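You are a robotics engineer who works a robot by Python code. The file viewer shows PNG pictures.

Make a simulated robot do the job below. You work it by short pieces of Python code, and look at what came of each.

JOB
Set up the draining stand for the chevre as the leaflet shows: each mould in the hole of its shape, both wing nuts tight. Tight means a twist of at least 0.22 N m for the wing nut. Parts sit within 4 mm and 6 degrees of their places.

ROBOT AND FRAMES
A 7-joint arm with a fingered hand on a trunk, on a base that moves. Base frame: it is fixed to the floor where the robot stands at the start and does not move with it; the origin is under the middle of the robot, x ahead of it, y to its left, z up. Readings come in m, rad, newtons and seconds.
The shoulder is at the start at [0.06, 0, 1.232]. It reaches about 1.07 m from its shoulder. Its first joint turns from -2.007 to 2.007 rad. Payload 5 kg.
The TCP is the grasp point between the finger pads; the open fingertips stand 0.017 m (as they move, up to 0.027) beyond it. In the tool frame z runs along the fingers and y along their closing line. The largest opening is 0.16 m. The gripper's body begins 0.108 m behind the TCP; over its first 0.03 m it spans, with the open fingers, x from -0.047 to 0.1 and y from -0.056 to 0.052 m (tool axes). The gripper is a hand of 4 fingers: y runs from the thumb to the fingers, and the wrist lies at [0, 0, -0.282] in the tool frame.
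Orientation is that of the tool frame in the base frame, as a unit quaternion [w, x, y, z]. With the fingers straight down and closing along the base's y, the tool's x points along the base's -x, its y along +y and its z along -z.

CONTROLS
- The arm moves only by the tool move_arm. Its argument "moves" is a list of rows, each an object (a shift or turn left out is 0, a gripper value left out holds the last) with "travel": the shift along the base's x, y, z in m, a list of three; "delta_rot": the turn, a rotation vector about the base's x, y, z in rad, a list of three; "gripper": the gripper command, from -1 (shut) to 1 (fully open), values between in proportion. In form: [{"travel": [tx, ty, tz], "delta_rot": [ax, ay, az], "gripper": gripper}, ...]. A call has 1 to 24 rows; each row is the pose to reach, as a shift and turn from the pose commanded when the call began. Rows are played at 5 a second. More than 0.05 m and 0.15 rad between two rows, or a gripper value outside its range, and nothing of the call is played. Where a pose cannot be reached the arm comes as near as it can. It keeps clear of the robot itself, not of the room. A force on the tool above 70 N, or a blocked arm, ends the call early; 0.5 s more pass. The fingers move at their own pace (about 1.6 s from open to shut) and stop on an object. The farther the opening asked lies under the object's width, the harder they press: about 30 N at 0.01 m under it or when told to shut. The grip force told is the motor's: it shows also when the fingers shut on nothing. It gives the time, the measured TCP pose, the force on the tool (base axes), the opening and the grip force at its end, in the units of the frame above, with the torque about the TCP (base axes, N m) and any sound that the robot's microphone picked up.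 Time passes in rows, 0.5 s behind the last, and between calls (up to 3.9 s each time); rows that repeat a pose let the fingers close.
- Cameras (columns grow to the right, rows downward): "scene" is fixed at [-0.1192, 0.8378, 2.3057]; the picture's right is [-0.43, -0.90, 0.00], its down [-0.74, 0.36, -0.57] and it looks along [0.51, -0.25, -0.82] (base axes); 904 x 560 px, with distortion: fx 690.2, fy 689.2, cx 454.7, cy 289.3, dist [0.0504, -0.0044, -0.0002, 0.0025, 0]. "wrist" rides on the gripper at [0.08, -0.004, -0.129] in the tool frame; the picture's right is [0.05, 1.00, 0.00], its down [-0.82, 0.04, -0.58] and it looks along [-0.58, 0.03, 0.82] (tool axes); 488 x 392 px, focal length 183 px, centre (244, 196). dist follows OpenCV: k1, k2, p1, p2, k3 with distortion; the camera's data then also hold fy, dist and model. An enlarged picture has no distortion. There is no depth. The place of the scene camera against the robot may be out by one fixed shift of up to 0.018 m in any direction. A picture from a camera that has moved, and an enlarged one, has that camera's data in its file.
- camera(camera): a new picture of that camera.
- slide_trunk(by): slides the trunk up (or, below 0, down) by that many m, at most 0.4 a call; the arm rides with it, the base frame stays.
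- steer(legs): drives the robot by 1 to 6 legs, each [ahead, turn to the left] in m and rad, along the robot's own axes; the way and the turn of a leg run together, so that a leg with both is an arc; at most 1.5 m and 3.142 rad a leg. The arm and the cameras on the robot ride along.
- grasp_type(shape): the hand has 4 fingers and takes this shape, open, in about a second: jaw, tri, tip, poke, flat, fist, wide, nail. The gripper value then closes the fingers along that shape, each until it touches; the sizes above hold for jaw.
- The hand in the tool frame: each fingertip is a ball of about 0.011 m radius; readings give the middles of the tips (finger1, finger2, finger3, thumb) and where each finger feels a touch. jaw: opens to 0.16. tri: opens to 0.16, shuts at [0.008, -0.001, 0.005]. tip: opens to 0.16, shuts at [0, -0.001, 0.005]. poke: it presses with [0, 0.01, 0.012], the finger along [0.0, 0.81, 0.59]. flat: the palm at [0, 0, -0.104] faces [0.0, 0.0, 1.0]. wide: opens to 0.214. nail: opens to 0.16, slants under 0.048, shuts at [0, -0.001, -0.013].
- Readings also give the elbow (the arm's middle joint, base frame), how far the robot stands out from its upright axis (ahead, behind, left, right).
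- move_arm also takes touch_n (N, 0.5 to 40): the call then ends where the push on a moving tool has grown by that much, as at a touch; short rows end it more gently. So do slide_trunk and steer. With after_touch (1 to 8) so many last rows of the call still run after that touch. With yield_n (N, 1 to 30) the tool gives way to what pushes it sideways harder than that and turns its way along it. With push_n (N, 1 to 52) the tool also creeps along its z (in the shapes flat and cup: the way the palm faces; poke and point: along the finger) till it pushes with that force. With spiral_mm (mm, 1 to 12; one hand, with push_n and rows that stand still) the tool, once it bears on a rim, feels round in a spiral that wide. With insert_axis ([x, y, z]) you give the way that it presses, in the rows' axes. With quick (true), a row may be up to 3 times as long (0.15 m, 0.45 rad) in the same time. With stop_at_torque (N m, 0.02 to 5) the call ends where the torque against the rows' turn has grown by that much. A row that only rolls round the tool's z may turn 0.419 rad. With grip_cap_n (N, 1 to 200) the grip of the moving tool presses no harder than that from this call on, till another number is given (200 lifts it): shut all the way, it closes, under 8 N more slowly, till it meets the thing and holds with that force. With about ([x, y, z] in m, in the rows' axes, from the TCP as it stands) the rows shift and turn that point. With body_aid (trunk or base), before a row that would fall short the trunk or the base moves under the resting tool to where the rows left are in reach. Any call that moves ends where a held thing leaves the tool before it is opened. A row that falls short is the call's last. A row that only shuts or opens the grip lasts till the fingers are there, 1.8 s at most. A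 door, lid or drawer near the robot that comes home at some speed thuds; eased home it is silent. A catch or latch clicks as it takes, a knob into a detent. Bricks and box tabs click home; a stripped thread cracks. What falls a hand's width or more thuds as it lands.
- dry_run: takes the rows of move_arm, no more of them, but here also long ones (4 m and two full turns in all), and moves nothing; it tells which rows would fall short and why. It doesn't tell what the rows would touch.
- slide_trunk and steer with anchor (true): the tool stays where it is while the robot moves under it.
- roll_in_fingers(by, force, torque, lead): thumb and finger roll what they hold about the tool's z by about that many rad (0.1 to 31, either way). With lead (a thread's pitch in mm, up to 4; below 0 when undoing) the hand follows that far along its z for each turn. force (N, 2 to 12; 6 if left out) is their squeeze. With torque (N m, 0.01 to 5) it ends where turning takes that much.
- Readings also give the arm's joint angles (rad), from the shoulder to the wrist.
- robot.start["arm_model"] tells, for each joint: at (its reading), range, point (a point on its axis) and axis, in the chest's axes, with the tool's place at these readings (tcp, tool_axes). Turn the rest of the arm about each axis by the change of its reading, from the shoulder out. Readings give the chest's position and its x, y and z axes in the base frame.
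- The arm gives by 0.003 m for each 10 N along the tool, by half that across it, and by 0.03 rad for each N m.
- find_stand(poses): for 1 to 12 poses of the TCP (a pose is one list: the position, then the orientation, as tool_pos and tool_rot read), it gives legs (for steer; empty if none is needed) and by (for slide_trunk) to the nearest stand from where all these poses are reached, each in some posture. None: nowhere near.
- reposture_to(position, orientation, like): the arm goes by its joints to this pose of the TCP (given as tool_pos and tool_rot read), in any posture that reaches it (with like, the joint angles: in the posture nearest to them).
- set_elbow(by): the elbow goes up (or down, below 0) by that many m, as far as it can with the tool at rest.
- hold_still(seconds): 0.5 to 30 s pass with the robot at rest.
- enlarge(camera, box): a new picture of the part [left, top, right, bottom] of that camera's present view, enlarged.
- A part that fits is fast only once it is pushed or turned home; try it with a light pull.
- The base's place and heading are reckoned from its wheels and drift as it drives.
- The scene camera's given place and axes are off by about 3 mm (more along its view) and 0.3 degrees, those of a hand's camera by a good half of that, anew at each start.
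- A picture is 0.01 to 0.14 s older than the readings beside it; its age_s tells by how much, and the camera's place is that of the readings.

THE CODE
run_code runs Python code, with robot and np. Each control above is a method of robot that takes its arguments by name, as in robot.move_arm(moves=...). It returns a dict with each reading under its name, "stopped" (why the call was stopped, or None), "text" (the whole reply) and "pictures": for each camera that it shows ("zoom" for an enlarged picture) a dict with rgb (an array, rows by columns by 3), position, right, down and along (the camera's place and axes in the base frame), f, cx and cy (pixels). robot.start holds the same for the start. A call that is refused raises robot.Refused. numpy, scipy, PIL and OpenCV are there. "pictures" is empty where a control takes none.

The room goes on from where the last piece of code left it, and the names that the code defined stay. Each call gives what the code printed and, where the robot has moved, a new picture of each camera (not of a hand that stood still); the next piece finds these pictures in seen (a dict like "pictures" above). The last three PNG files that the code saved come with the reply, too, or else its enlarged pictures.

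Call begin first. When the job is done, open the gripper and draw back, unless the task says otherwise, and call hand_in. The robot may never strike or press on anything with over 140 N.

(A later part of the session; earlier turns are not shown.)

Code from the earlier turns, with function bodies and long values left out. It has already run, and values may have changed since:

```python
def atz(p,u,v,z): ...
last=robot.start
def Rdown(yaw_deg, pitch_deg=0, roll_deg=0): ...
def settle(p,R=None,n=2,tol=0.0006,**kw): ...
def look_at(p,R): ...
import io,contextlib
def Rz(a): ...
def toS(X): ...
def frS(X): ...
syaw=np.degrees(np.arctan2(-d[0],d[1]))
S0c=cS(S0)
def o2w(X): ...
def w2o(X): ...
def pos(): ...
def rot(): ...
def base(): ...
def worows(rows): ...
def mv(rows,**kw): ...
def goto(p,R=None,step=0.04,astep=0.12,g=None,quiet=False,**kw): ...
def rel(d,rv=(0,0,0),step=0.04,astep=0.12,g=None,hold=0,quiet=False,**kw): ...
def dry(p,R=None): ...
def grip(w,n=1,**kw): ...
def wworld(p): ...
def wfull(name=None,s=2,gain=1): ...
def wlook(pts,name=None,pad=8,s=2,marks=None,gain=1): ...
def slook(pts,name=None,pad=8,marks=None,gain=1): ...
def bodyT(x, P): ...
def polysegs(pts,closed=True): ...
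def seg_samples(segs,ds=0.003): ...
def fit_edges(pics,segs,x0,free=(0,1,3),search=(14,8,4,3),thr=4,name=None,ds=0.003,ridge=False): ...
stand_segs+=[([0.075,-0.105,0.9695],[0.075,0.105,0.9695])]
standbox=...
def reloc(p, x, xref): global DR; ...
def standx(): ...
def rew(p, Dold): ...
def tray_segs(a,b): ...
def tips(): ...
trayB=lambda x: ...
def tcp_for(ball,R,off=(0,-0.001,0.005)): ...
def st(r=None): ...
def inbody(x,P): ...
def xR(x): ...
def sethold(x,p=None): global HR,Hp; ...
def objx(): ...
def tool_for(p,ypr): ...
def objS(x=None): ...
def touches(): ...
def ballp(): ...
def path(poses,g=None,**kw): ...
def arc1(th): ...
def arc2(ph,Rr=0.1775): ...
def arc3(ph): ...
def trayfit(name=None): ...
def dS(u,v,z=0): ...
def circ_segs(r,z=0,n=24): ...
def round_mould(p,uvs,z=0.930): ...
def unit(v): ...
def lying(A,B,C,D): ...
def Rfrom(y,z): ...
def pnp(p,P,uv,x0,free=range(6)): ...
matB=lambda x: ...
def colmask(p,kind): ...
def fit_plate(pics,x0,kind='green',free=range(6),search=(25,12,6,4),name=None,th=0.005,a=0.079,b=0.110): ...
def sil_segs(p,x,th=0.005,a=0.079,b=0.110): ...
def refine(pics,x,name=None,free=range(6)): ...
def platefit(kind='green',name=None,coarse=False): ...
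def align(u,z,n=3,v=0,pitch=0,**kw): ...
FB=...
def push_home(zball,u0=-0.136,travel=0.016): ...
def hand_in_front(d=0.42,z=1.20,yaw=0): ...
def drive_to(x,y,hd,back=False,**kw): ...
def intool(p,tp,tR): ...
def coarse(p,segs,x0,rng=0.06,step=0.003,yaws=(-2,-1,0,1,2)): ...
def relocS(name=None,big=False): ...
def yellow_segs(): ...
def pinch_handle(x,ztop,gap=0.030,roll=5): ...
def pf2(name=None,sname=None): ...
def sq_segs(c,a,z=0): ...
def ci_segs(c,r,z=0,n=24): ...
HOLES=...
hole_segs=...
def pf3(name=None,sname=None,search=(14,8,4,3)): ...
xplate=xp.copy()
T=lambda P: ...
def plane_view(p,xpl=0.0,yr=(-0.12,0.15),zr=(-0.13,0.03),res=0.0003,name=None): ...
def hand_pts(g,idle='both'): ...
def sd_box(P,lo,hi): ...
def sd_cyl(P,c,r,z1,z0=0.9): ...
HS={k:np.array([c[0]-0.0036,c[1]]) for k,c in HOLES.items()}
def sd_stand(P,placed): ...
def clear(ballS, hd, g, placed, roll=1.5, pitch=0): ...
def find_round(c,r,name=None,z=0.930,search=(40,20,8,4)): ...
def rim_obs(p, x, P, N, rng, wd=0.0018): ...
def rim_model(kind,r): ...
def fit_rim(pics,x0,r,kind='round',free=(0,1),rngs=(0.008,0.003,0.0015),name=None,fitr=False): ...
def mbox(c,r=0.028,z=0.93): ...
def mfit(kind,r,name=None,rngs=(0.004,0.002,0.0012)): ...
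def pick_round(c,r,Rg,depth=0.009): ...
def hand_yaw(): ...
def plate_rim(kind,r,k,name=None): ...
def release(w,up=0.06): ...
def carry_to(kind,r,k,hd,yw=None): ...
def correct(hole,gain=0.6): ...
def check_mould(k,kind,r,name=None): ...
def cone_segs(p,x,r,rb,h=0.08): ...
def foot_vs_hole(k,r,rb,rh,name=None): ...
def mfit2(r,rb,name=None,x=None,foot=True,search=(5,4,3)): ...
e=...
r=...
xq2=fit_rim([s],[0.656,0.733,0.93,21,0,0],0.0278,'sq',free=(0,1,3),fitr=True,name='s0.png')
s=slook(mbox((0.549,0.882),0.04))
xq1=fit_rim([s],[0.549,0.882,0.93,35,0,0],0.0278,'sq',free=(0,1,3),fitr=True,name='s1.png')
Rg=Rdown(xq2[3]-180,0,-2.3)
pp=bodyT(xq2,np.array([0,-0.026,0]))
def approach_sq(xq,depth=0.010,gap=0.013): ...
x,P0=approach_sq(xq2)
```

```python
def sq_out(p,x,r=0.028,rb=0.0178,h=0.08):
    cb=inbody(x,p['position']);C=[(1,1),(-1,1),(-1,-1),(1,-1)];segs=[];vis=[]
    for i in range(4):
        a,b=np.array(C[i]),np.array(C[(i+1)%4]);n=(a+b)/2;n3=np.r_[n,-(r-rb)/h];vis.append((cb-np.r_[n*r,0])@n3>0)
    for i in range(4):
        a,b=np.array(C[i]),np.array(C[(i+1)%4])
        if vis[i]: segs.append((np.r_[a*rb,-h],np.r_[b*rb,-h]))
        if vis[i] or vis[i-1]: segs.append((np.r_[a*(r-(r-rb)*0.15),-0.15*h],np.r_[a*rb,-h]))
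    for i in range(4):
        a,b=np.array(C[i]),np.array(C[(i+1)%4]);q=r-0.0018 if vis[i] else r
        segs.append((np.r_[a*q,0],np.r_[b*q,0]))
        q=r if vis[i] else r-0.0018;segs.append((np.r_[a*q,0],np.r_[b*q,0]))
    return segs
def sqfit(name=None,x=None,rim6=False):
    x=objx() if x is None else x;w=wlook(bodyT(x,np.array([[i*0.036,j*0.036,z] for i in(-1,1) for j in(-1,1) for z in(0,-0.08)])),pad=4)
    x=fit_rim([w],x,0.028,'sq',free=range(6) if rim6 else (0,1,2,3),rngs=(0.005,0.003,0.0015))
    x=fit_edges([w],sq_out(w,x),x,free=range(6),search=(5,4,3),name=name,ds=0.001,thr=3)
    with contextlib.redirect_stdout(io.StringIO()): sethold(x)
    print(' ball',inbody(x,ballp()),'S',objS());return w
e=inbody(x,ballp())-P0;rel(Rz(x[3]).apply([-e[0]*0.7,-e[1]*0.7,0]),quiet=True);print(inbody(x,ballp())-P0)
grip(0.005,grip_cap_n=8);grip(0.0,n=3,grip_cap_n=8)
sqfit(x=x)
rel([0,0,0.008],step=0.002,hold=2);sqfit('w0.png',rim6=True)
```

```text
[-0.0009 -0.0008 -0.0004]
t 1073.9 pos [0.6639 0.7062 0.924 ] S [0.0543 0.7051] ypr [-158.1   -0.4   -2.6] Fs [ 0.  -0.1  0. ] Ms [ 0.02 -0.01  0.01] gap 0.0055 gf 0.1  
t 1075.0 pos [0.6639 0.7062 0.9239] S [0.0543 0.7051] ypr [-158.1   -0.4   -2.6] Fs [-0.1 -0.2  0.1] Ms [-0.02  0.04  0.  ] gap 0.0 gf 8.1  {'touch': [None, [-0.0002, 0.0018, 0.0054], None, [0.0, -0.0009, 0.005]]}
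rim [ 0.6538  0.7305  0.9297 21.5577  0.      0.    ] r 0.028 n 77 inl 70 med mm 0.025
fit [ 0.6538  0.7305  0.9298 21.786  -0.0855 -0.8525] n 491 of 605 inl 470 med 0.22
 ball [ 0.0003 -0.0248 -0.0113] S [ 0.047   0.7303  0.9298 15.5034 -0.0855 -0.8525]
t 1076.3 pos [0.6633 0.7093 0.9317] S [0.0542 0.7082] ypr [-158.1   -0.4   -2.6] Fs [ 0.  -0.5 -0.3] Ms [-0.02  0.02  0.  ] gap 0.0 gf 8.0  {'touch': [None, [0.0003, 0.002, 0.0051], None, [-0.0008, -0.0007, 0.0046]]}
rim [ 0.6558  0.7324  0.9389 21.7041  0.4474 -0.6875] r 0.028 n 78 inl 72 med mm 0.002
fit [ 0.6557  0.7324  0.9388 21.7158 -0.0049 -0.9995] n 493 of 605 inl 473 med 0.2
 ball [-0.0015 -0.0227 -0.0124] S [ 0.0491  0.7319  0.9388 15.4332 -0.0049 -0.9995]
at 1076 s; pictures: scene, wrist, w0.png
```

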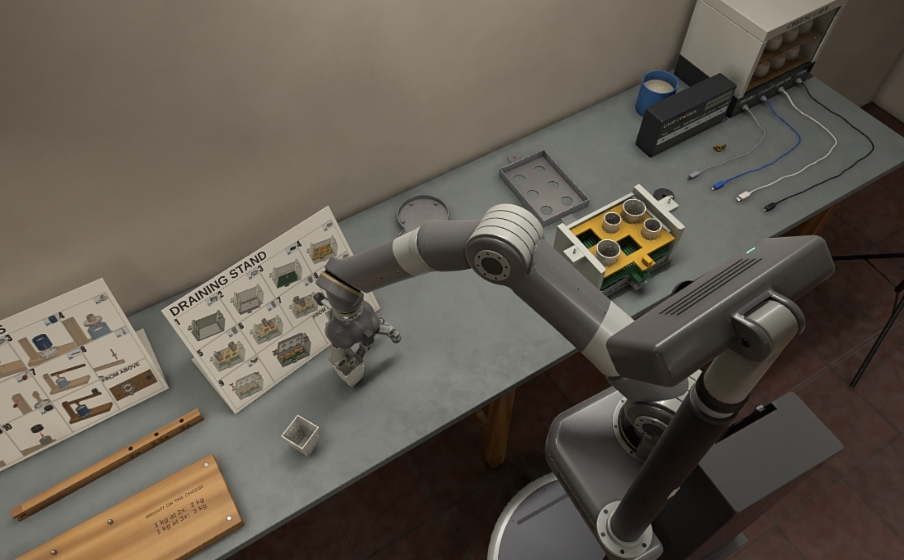

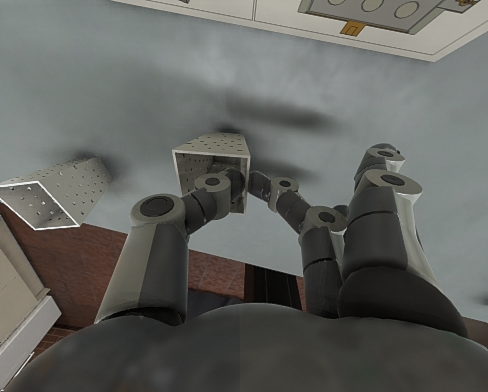

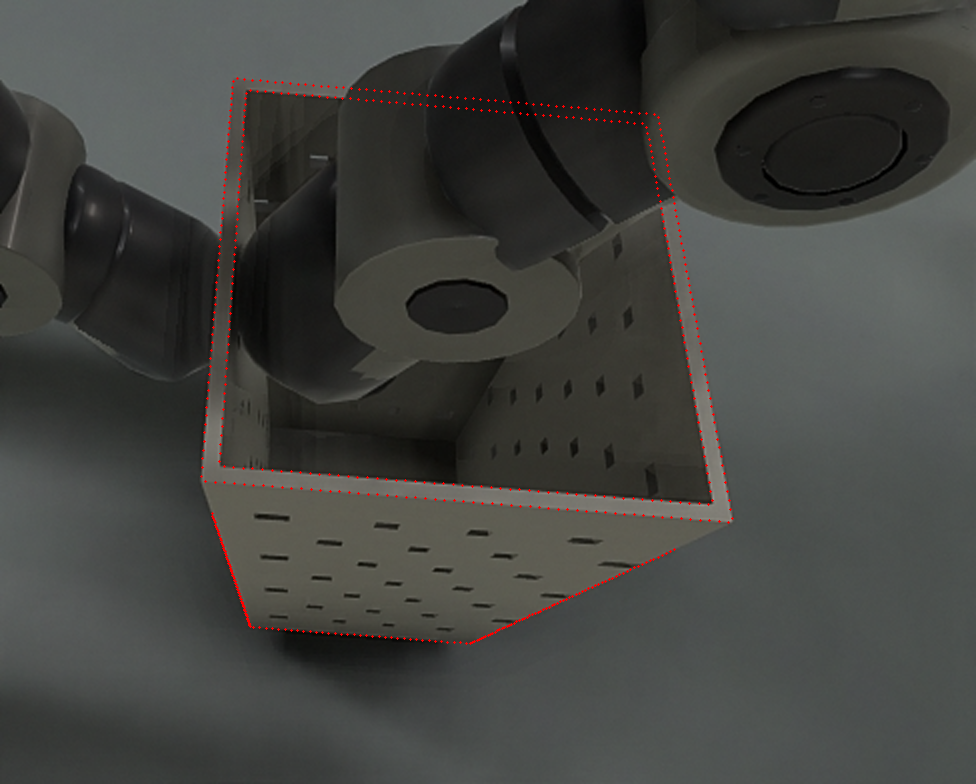

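```python
rel([0,0,0.03],step=0.006,hold=2,quiet=True);sqfit(rim6=True)
goto(pos()*[1,1,0]+[-0.02,-0.02,1.115],step=0.02,quiet=True);sqfit(rim6=True)
yw=syaw+90
p,R=tool_for(frS(np.r_[HS['sqB'],1.12]),[yw,0,0]);goto(p,R,step=0.02,astep=0.08,quiet=True);st()
sqfit(rim6=True)
p,R=tool_for(frS(np.r_[HS['sqB'],1.075]),[yw,0,0]);rr=goto(p,R,step=0.008,quiet=True,touch_n=3);settle(p,R)
def sq_vs_hole(k,name=None,name2=None):
    with contextlib.redirect_stdout(io.StringIO()) as f:
        w0=wlook(list(bodyT(xplate,np.array([[i*0.079,j*0.11,0] for i in(-1,1) for j in(-1,1)]))),pad=4)
        xp=fit_edges([w0],FB+hole_segs+[(np.array(a)*1,np.array(b)*1) for a,b in []],xplate,free=(0,1,3),search=(12,8,4,3),ds=0.002,name=name)
        xs=fit_edges([w0],stand_segs,standx(),search=(12,8,4,3))
        hole=bodyT(xp,np.array([HOLES[k][0],HOLES[k][1],0]));sqfit(name2,rim6=True);x=objx()
    print([l.split(']')[-1] for l in f.getvalue().split('\n') if l.startswith('fit')],'plate',objS(xp)[[0,1,3]],'stand',objS(xs)[[0,1,3]])
    b=bodyT(x,np.array([0,0,-0.08]));m=bodyT(x,np.array([0,0,-0.035]))
    print('foot-hole',Rz(-syaw).apply(b-hole),'mid-hole',Rz(-syaw).apply(m-hole),'yaw',(x[3]-xp[3]+45)%90-45,'tilt',x[4:],'ball',inbody(x,ballp()));return hole-m
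e=sq_vs_hole('sqB','w0.png','w1.png')
slook(standbox,'s0.png')
```

```text
rim [ 0.6551  0.7316  0.9687 21.7843  0.3412 -0.8782] r 0.028 n 79 inl 74 med mm 0.006
fit [ 0.655   0.7316  0.9685 21.7503 -0.0443 -1.0703] n 491 of 605 inl 472 med 0.21
 ball [ 0.001  -0.0231 -0.0113] S [ 0.0483  0.7313  0.9685 15.4677 -0.0443 -1.0703]
rim [ 0.6371  0.71    1.1228 21.862   0.148  -1.0246] r 0.028 n 91 inl 79 med mm 0.018
fit [ 0.637   0.71    1.1224 21.788  -0.1165 -1.0462] n 440 of 605 inl 418 med 0.26
 ball [-0.0009 -0.0234 -0.0104] S [ 0.028   0.7117  1.1224 15.5054 -0.1165 -1.0462]
t 1087.2 pos [0.7346 0.0754 1.1141] S [0.0556 0.0703] ypr [-83.7  -0.4  -3.8] Fs [-1.2  0.2  0.1] Ms [-0.05 -0.01  0.  ] gap 0.0 gf 8.0  {'touch': [None, [0.0004, 0.0014, 0.0046], None, [-0.0006, -0.0006, 0.0037]]}
rim [ 0.71    0.0747  1.1211 96.1237  0.1827  0.4665] r 0.028 n 76 inl 58 med mm 0.034
fit [ 0.71    0.0746  1.1209 96.1899 -0.1241 -0.0858] n 496 of 605 inl 476 med 0.22
 ball [-0.0019 -0.0232 -0.0117] S [ 0.0311  0.0722  1.1209 89.9073 -0.1241 -0.0858]
t 1090.5 pos [0.7361 0.0717 1.0711] S [0.0567 0.0664] ypr [-83.7  -0.8  -3.9] Fs [ 0.4 -0.4 -1.1] Ms [-0.02 -0.02 -0.02] gap 0.0 gf 7.9  {'touch': [None, [-0.0008, 0.0021, 0.0045], None, [0.0005, -0.0012, 0.0034]]}
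[' n 361 of 644 inl 199 med 1.28', ' n 114 of 348 inl 114 med 0.19', ' n 419 of 605 inl 347 med 0.48'] plate [-0.005  -0.0001  0.1993] stand [-0.0014 -0.0004 -0.071 ]
foot-hole [ 0.0023 -0.004   0.0416] mid-hole [ 0.0018 -0.0017  0.0866] yaw 0.17293458217932312 tilt [ 2.9512 -0.6571] ball [-0.0013 -0.0251 -0.012 ]
at 1091 s; pictures: scene, wrist, w0.png, w1.png, s0.png
```

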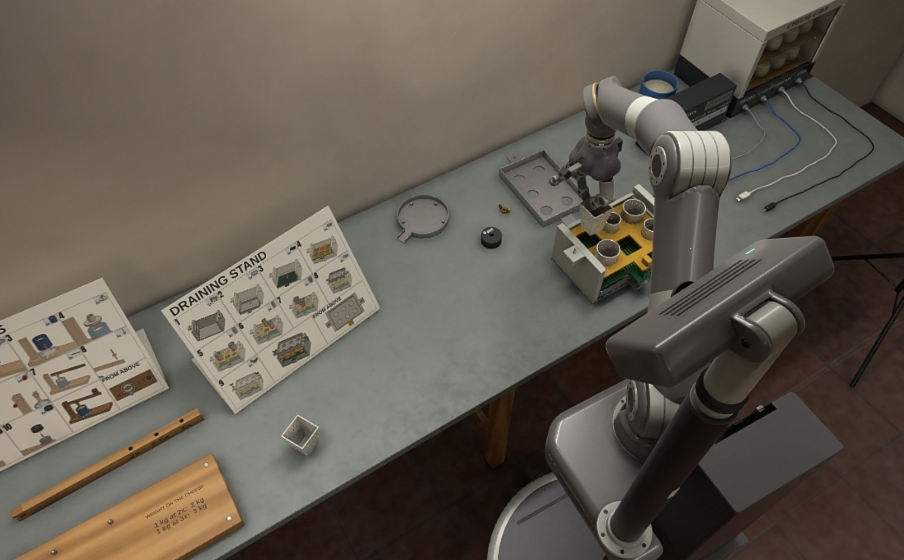

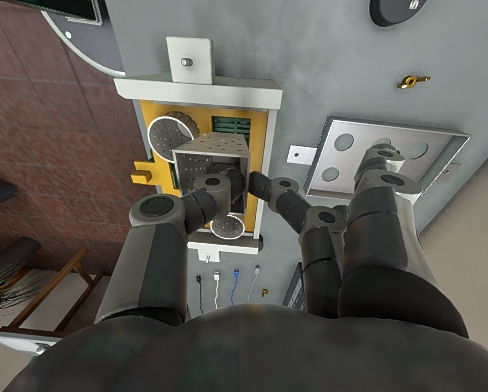

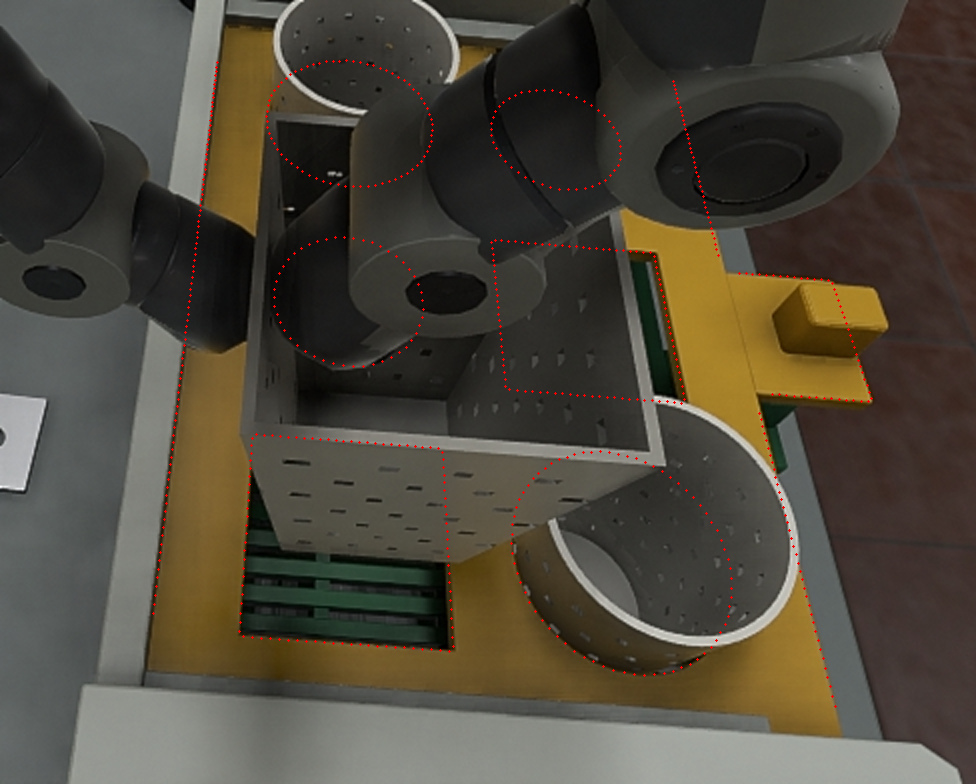

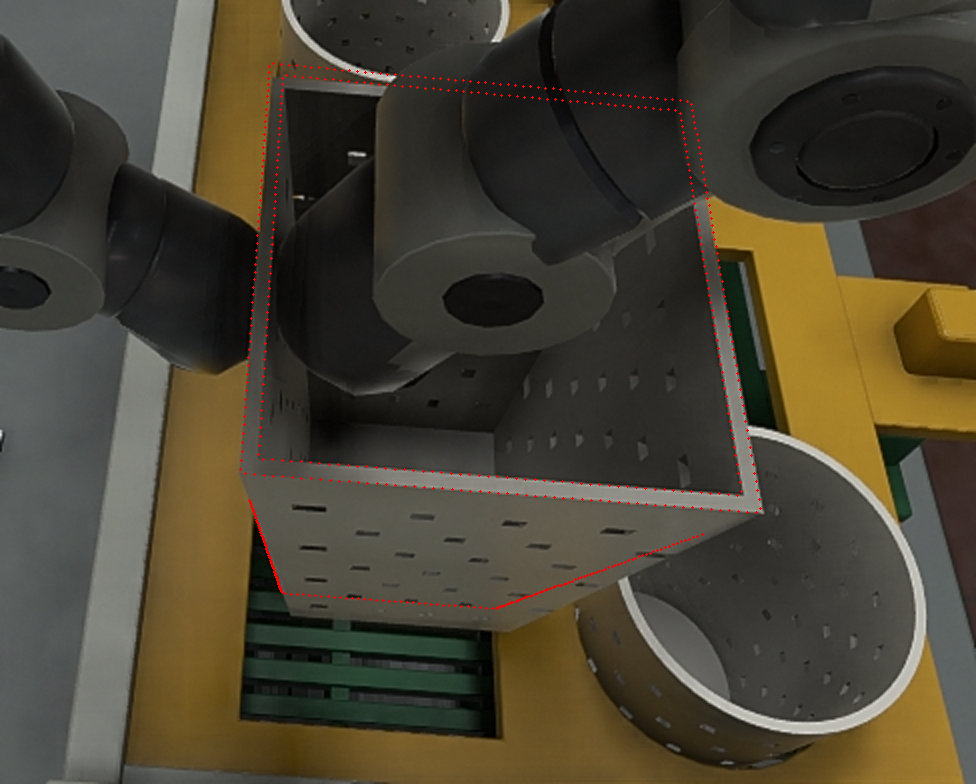

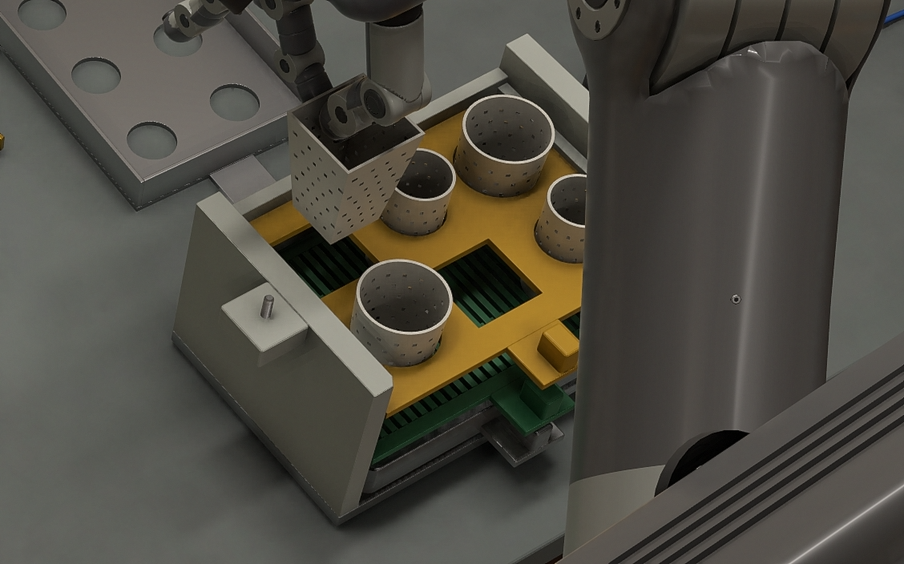

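```python
x=objx();x[4:]=0;x[2]-=0.001
sqfit(x=x)
def sq_vs_hole(k,name=None,name2=None):
    with contextlib.redirect_stdout(io.StringIO()) as f:
        w0=wlook(list(bodyT(xplate,np.array([[i*0.079,j*0.11,0] for i in(-1,1) for j in(-1,1)]))),pad=4)
        xp=fit_edges([w0],FB+hole_segs,xplate,free=(0,1,3),search=(12,8,4,3),ds=0.002,name=name)
        xs=fit_edges([w0],stand_segs,standx(),search=(12,8,4,3))
        hole=bodyT(xp,np.array([HOLES[k][0],HOLES[k][1],0]));sqfit(name2);x=objx()
    print([l.split(']')[-1] for l in f.getvalue().split('\n') if l.startswith('fit')],'plate',objS(xp)[[0,1,3]],'stand',objS(xs)[[0,1,3]])
    b=bodyT(x,np.array([0,0,-0.08]));m=bodyT(x,np.array([0,0,-0.035]))
    print('foot-hole',Rz(-syaw).apply(b-hole),'mid-hole',Rz(-syaw).apply(m-hole),'yaw',round((x[3]-xp[3]+45)%90-45,2),'tilt',x[4:],'ball',inbody(x,ballp()));return hole-m
e=sq_vs_hole('sqB',None,'w1.png')
assert np.hypot(*e[:2])<0.004
r=rel([e[0]*0.8,e[1]*0.8,1.042-objx()[2]],step=0.005,touch_n=2.5)
e=sq_vs_hole('sqB',None,'w0.png')
```

```text
rim [ 0.7111  0.0726  1.0809 96.3504  0.      0.    ] r 0.028 n 78 inl 54 med mm 0.072
fit [ 0.7111  0.0722  1.0806 95.915   0.7431  1.3199] n 401 of 605 inl 361 med 0.37
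 ball [-0.003  -0.0238 -0.0139] S [ 0.0319  0.0697  1.0806 89.6324  0.7431  1.3199]
[' n 361 of 644 inl 198 med 1.27', ' n 114 of 348 inl 112 med 0.19', ' n 423 of 605 inl 356 med 0.36'] plate [-0.005  -0.0001  0.203 ] stand [-0.0014 -0.0004 -0.0705]
foot-hole [0.0009 0.0006 0.0442] mid-hole [0.0021 0.0012 0.0892] yaw -0.63 tilt [0.7742 1.5977] ball [-0.0029 -0.0239 -0.0137]
t 1092.6 pos [0.7315 0.0682 1.0327] S [0.0518 0.0634] ypr [-83.7  -0.8  -3.9] Fs [ 0.2  0.5 -0.4] Ms [-0.02 -0.01 -0.02] gap 0.0 gf 7.9  {'touch': [None, [0.0004, 0.002, 0.005], None, [-0.0001, -0.0009, 0.0037]]}
[' n 318 of 644 inl 165 med 1.43', ' n 119 of 348 inl 115 med 0.26', ' n 489 of 605 inl 475 med 0.27'] plate [-0.0053 -0.0009  0.4224] stand [-0.0018 -0.0009 -0.0756]
foot-hole [-0.0026 -0.0024  0.003 ] mid-hole [-0.0022 -0.0021  0.048 ] yaw -0.65 tilt [0.3836 0.5742] ball [-0.002  -0.0242 -0.0113]
at 1093 s; pictures: scene, wrist, w1.png, w0.png
```

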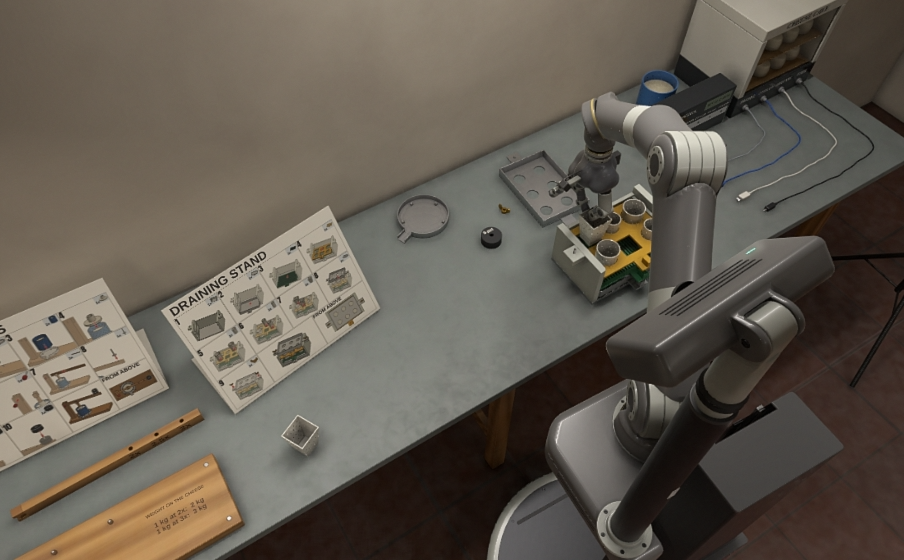

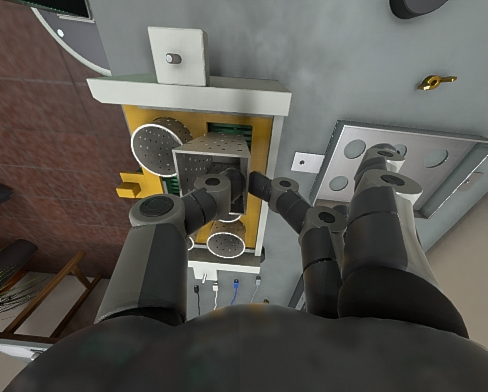

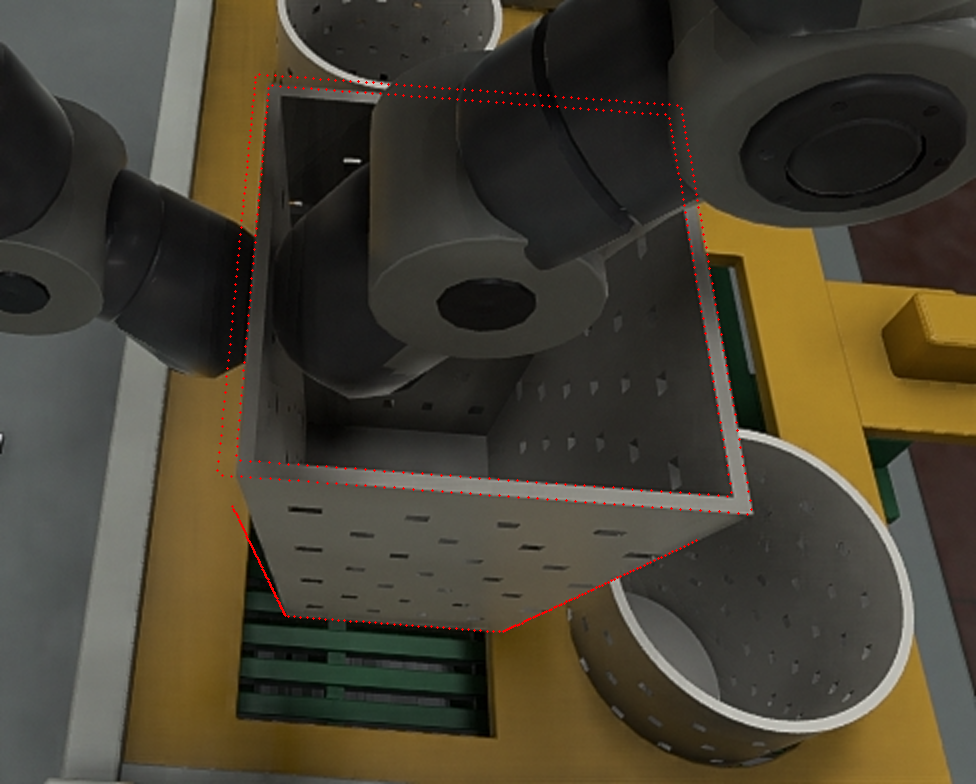

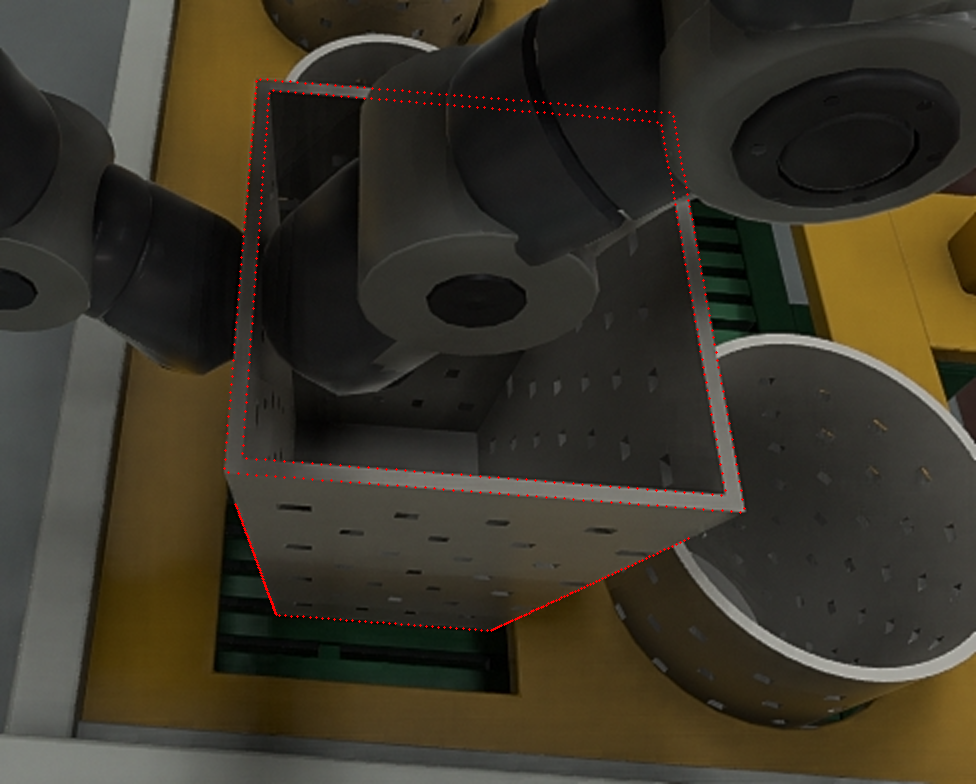

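```python
r=rel([e[0]*0.8,e[1]*0.8,1.012-objx()[2]],step=0.004,touch_n=2.5)
e=sq_vs_hole('sqB',None,'w1.png')
if np.hypot(*e[:2])<0.003 and not r['stopped']:
    r=rel([e[0]*0.7,e[1]*0.7,0.983-ballp()[2]],step=0.002,touch_n=2.5);print(objS(),toS(tips()))
    release(0.008);x=check_mould('sqB','sq',0.028,'w0.png')
slook(standbox,'s0.png')
```

```text
t 1094.3 pos [0.733  0.0719 1.0029] S [0.0537 0.067 ] ypr [-83.7  -0.8  -4.1] Fs [-0.5 -0.3 -1.3] Ms [ 0.03 -0.   -0.01] gap 0.0 gf 7.6  {'touch': [None, [-0.0003, 0.0023, 0.0054], None, [0.0006, -0.0012, 0.0033]]}
[' n 256 of 644 inl 142 med 1.21', ' n 112 of 348 inl 110 med 0.2', ' n 465 of 605 inl 425 med 0.26'] plate [-0.0032 -0.0002 -0.059 ] stand [-0.0005 -0.0003 -0.0621]
foot-hole [-0.0026 -0.0001 -0.0252] mid-hole [-0.0021  0.0002  0.0198] yaw -0.11 tilt [0.33  0.649] ball [-0.0011 -0.0233 -0.0129]
t 1096.2 pos [0.7343 0.0708 0.9912] S [0.0548 0.0657] ypr [-83.8  -0.9  -3.8] Fs [-0.7 -0.4 -0.3] Ms [0.01 0.02 0.01] gap 0.0 gf 7.9  {'touch': [None, [-0.0006, 0.0029, 0.005], None, [0.0006, -0.0009, 0.004]]}
[ 0.0303  0.0669  0.9993 89.7485  0.5103  0.3304] [[0.1561 0.095  0.9824]
 [0.0647 0.0657 0.9843]
 [0.1488 0.0353 0.9814]
 [0.0436 0.0658 0.9879]]
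t 1097.9 pos [0.7341 0.0711 0.9912] S [0.0547 0.066 ] ypr [-83.8  -0.9  -3.8] Fs [-0.  -0.  -0.1] Ms [-0.05 -0.   -0.02] gap 0.0072 gf 0.1  
rim [ 0.7094  0.0684  0.9897  5.9838 -0.2153 -0.0024] r 0.028 n 106 inl 103 med mm 0.009
sqB [ 0.0298  0.0661  0.9897 -0.2988 -0.2153 -0.0024] off [-0.0006 -0.0019]
at 1100 s; pictures: scene, wrist, w1.png, w0.png, s0.png
```

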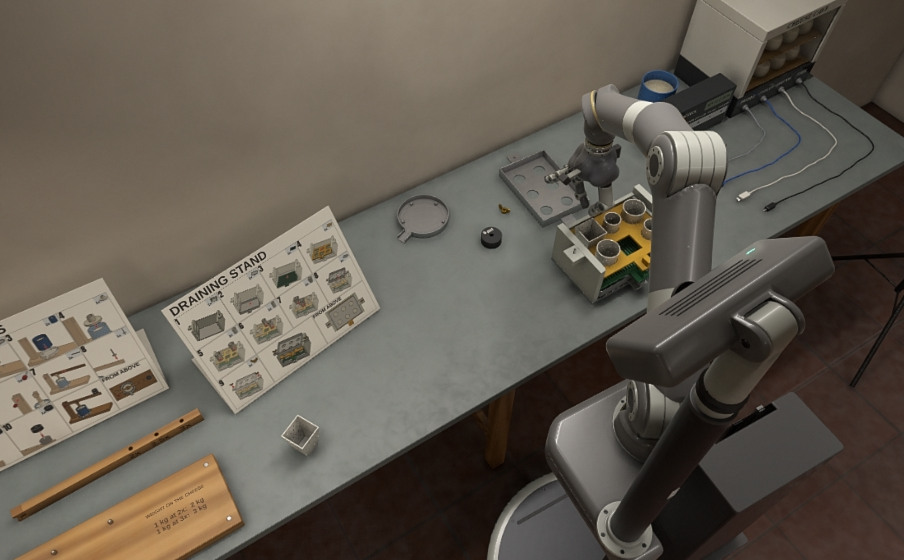

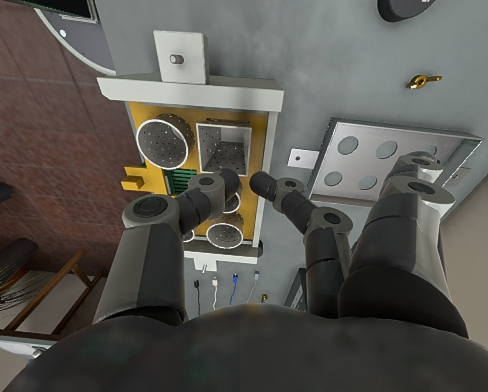

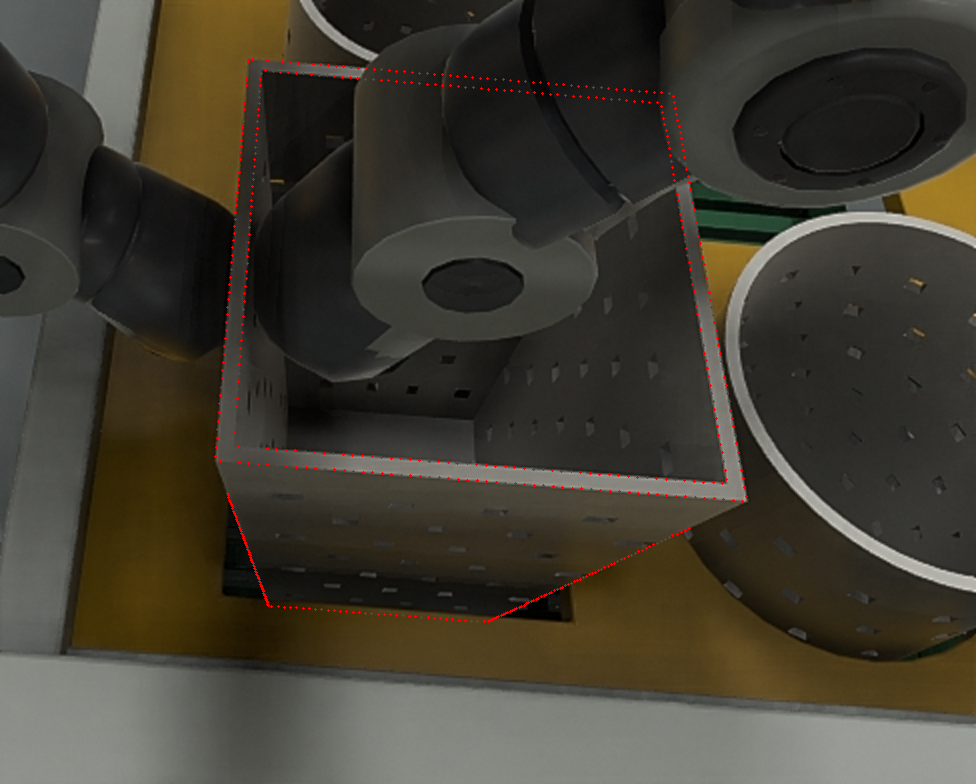

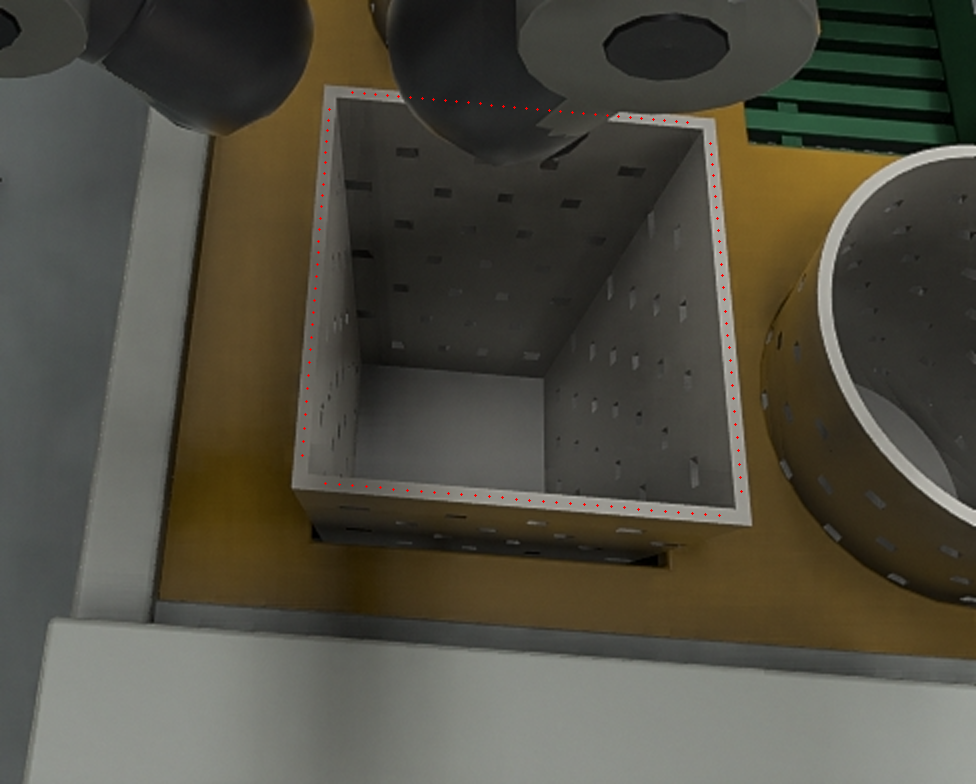

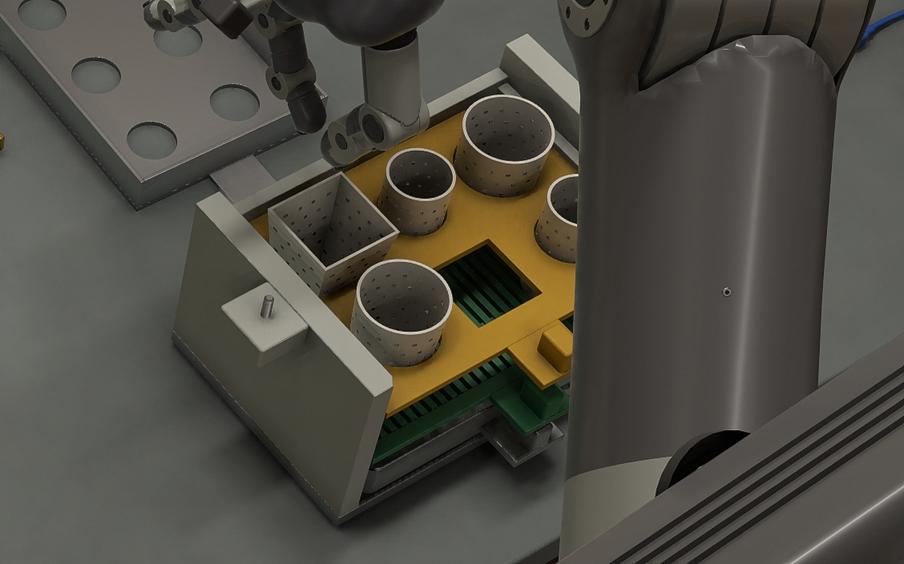

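```python
goto(np.r_[pos()[:2],1.10],quiet=True)
x,P0=approach_sq(xq1,depth=0.009)
print(last['joint angles'])
```

```text
t 1106.5 pos [0.5605 0.8557 1.0846] S [-0.0321  0.865 ] ypr [-146.5    0.2   -2.3] Fs [ 0.2 -0.1  0. ] Ms [ 0.01 -0.01  0.  ] gap 0.0122 gf 0.1  
t 1108.1 pos [0.5621 0.8616 0.9729] S [-0.0298  0.8707] ypr [-146.4    0.    -2.1] Fs [0. 0. 0.] Ms [0.01 0.03 0.  ] gap 0.0124 gf 0.1  
rim [ 0.5474  0.8798  0.9302 33.4995  0.      0.    ] r 0.028 n 87 inl 76 med mm 0.033
t 1110.5 pos [0.5615 0.8559 0.9542] S [-0.031   0.8651] ypr [-146.3    0.2   -2.8] Fs [-0.5 -0.5  1. ] Ms [-0.01  0.    0.  ] gap 0.0124 gf 0.1  
rim [ 0.5475  0.88    0.93   33.4182  0.      0.    ] r 0.028 n 77 inl 72 med mm 0.022
off [-0.0016 -0.0006  0.0283]
t 1112.4 pos [0.5632 0.8569 0.9256] S [-0.0293  0.8659] ypr [-146.9   -0.3   -2.5] Fs [ 0.9 -0.2 -0.2] Ms [-0.02  0.02 -0.01] gap 0.0124 gf 0.0  
rim [ 0.5467  0.88    0.93   33.6487  0.      0.    ] r 0.028 n 82 inl 72 med mm 0.038
off [ 0.0009 -0.0012 -0.0004]
[-0.782, 0.986, 0.208, 1.272, -0.447, 1.038, 1.765]
at 1112 s; pictures: scene, wrist, w0.png, w1.png
```

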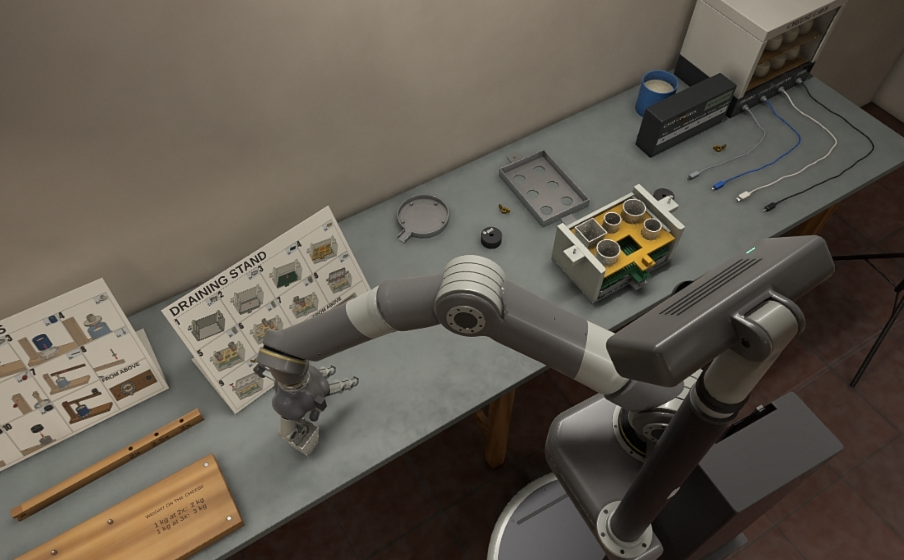

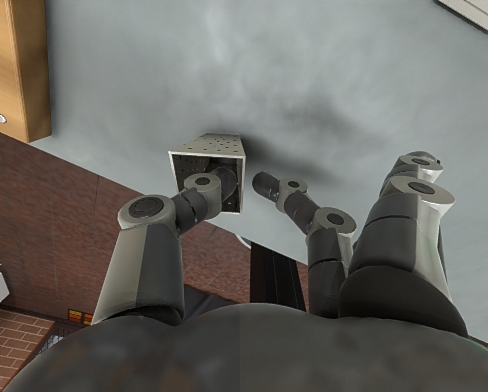

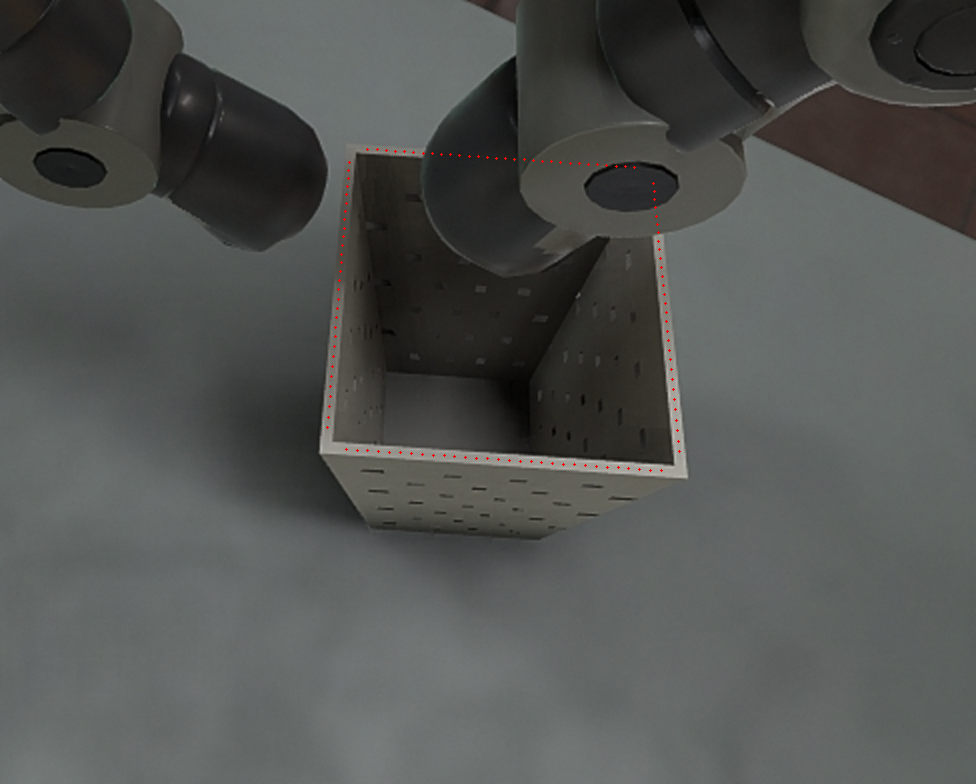

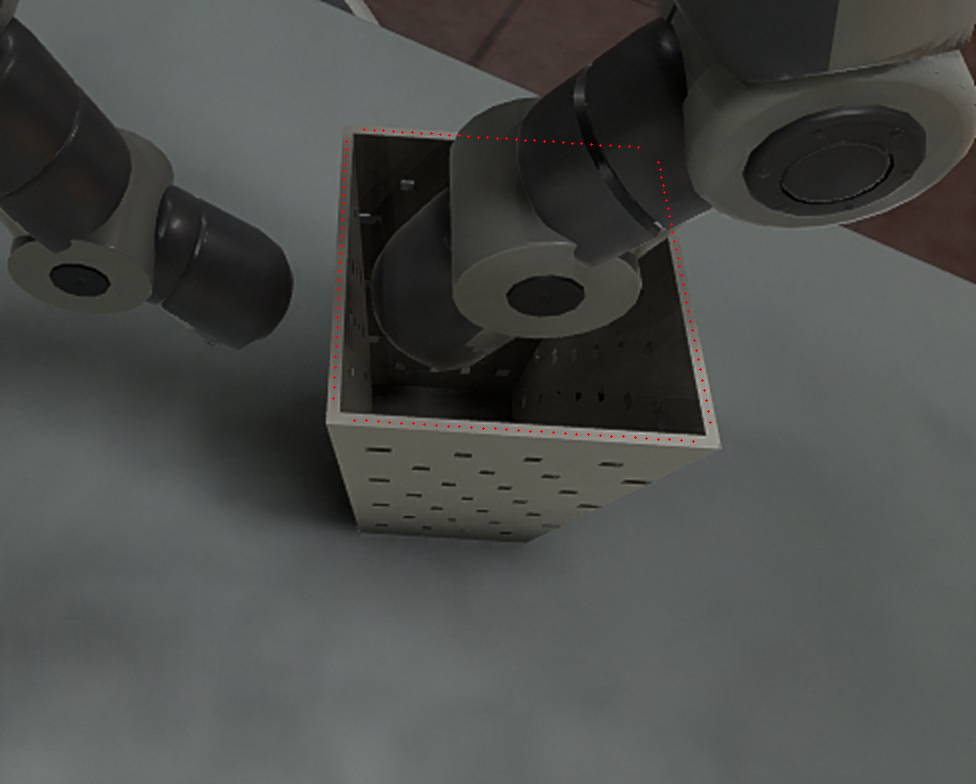

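```python
grip(0.005,grip_cap_n=8);grip(0.0,n=3,grip_cap_n=8)
sqfit(x=x)
rel([0,0,0.008],step=0.002,hold=2);sqfit('w1.png')
goto(pos()*[1,1,0]+[0,-0.01,1.115],step=0.015,quiet=True);sqfit()
p1,R1=tool_for(frS([-0.06,0.3,1.125]),[syaw-45,0,0])
goto(p1,R1,step=0.02,astep=0.08);sqfit();print(last['joint angles'])
yw=syaw-90
p,R=tool_for(frS(np.r_[HS['sqF'],1.12]),[yw,0,0]);print(dry(p,R)['text'][:200])
```

```text
t 1113.9 pos [0.563  0.8568 0.9257] S [-0.0295  0.8658] ypr [-146.9   -0.3   -2.5] Fs [-0.4  0.1  0.1] Ms [-0.02  0.02  0.02] gap 0.0055 gf 0.1  
t 1115.4 pos [0.563  0.8568 0.9256] S [-0.0295  0.8658] ypr [-146.9   -0.3   -2.5] Fs [0.2 0.1 0.4] Ms [ 0.01 -0.03 -0.01] gap 0.0 gf 8.0  {'touch': [None, [0.0006, 0.0013, 0.0051], None, [-0.0003, -0.0019, 0.0039]]}
rim [ 0.5478  0.8783  0.9303 33.0753  0.      0.    ] r 0.028 n 85 inl 75 med mm 0.029
fit [ 0.5478  0.8783  0.9302 33.2178 -0.0594 -0.6458] n 477 of 605 inl 458 med 0.29
 ball [ 0.0009 -0.025  -0.0099] S [-0.0422  0.8888  0.9302 26.9352 -0.0594 -0.6458]
t 1116.8 pos [0.5648 0.8561 0.9328] S [-0.0277  0.8649] ypr [-146.9   -0.3   -2.5] Fs [-0.   0.1  0.1] Ms [-0.01  0.   -0.01] gap 0.0 gf 8.2  {'touch': [None, [-0.0007, 0.0009, 0.0048], None, [-0.0002, -0.0019, 0.0044]]}
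rim [ 0.5499  0.8779  0.9393 33.3197 -0.0594 -0.6458] r 0.028 n 87 inl 75 med mm 0.031
fit [ 0.5497  0.8778  0.939  33.2987 -0.12   -0.6502] n 463 of 605 inl 445 med 0.24
 ball [ 0.0006 -0.025  -0.0115] S [-0.0403  0.8881  0.939  27.0161 -0.12   -0.6502]
rim [ 0.5489  0.8662  1.1202 33.2451  0.0532 -0.8369] r 0.028 n 78 inl 72 med mm 0.027
fit [ 0.5487  0.8661  1.1199 33.2981  0.2122 -0.8678] n 443 of 605 inl 426 med 0.28
 ball [ 0.0013 -0.0267 -0.0098] S [-0.0426  0.8766  1.1199 27.0155  0.2122 -0.8678]
t 1126.5 pos [0.5776 0.2695 1.1214] S [-0.0792  0.2804] ypr [141.4  -0.4  -2.9] Fs [ 1.3 -0.4 -0.1] Ms [ 0.03  0.01 -0.02] gap 0.0 gf 7.7  {'touch': [None, [-0.0006, 0.0011, 0.0057], None, [-0.0004, -0.0029, 0.0037]]}
rim [  0.592    0.2888   1.1261 -38.2625   0.109   -0.2779] r 0.028 n 85 inl 84 med mm 0.014
fit [  0.5918   0.2889   1.1257 -38.5656   0.0116   0.6242] n 422 of 605 inl 417 med 0.23
 ball [ 0.001  -0.0229 -0.009 ] S [ -0.0629   0.2982   1.1257 -44.8482   0.0116   0.6242]
[-0.129, 0.058, -0.284, 2.203, -0.187, 1.007, 1.815]
dry: every row is in reach
every row is in reach
fingertips at the last pose, as now bent (base frame): [[0.433, -0.059, 1.106], [0.515, -0.02, 1.108], [0.42, 0.0, 1.108], [0.536, -0.018, 1.111]]
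at 1126 s; pictures: scene, wrist, w1.png
```

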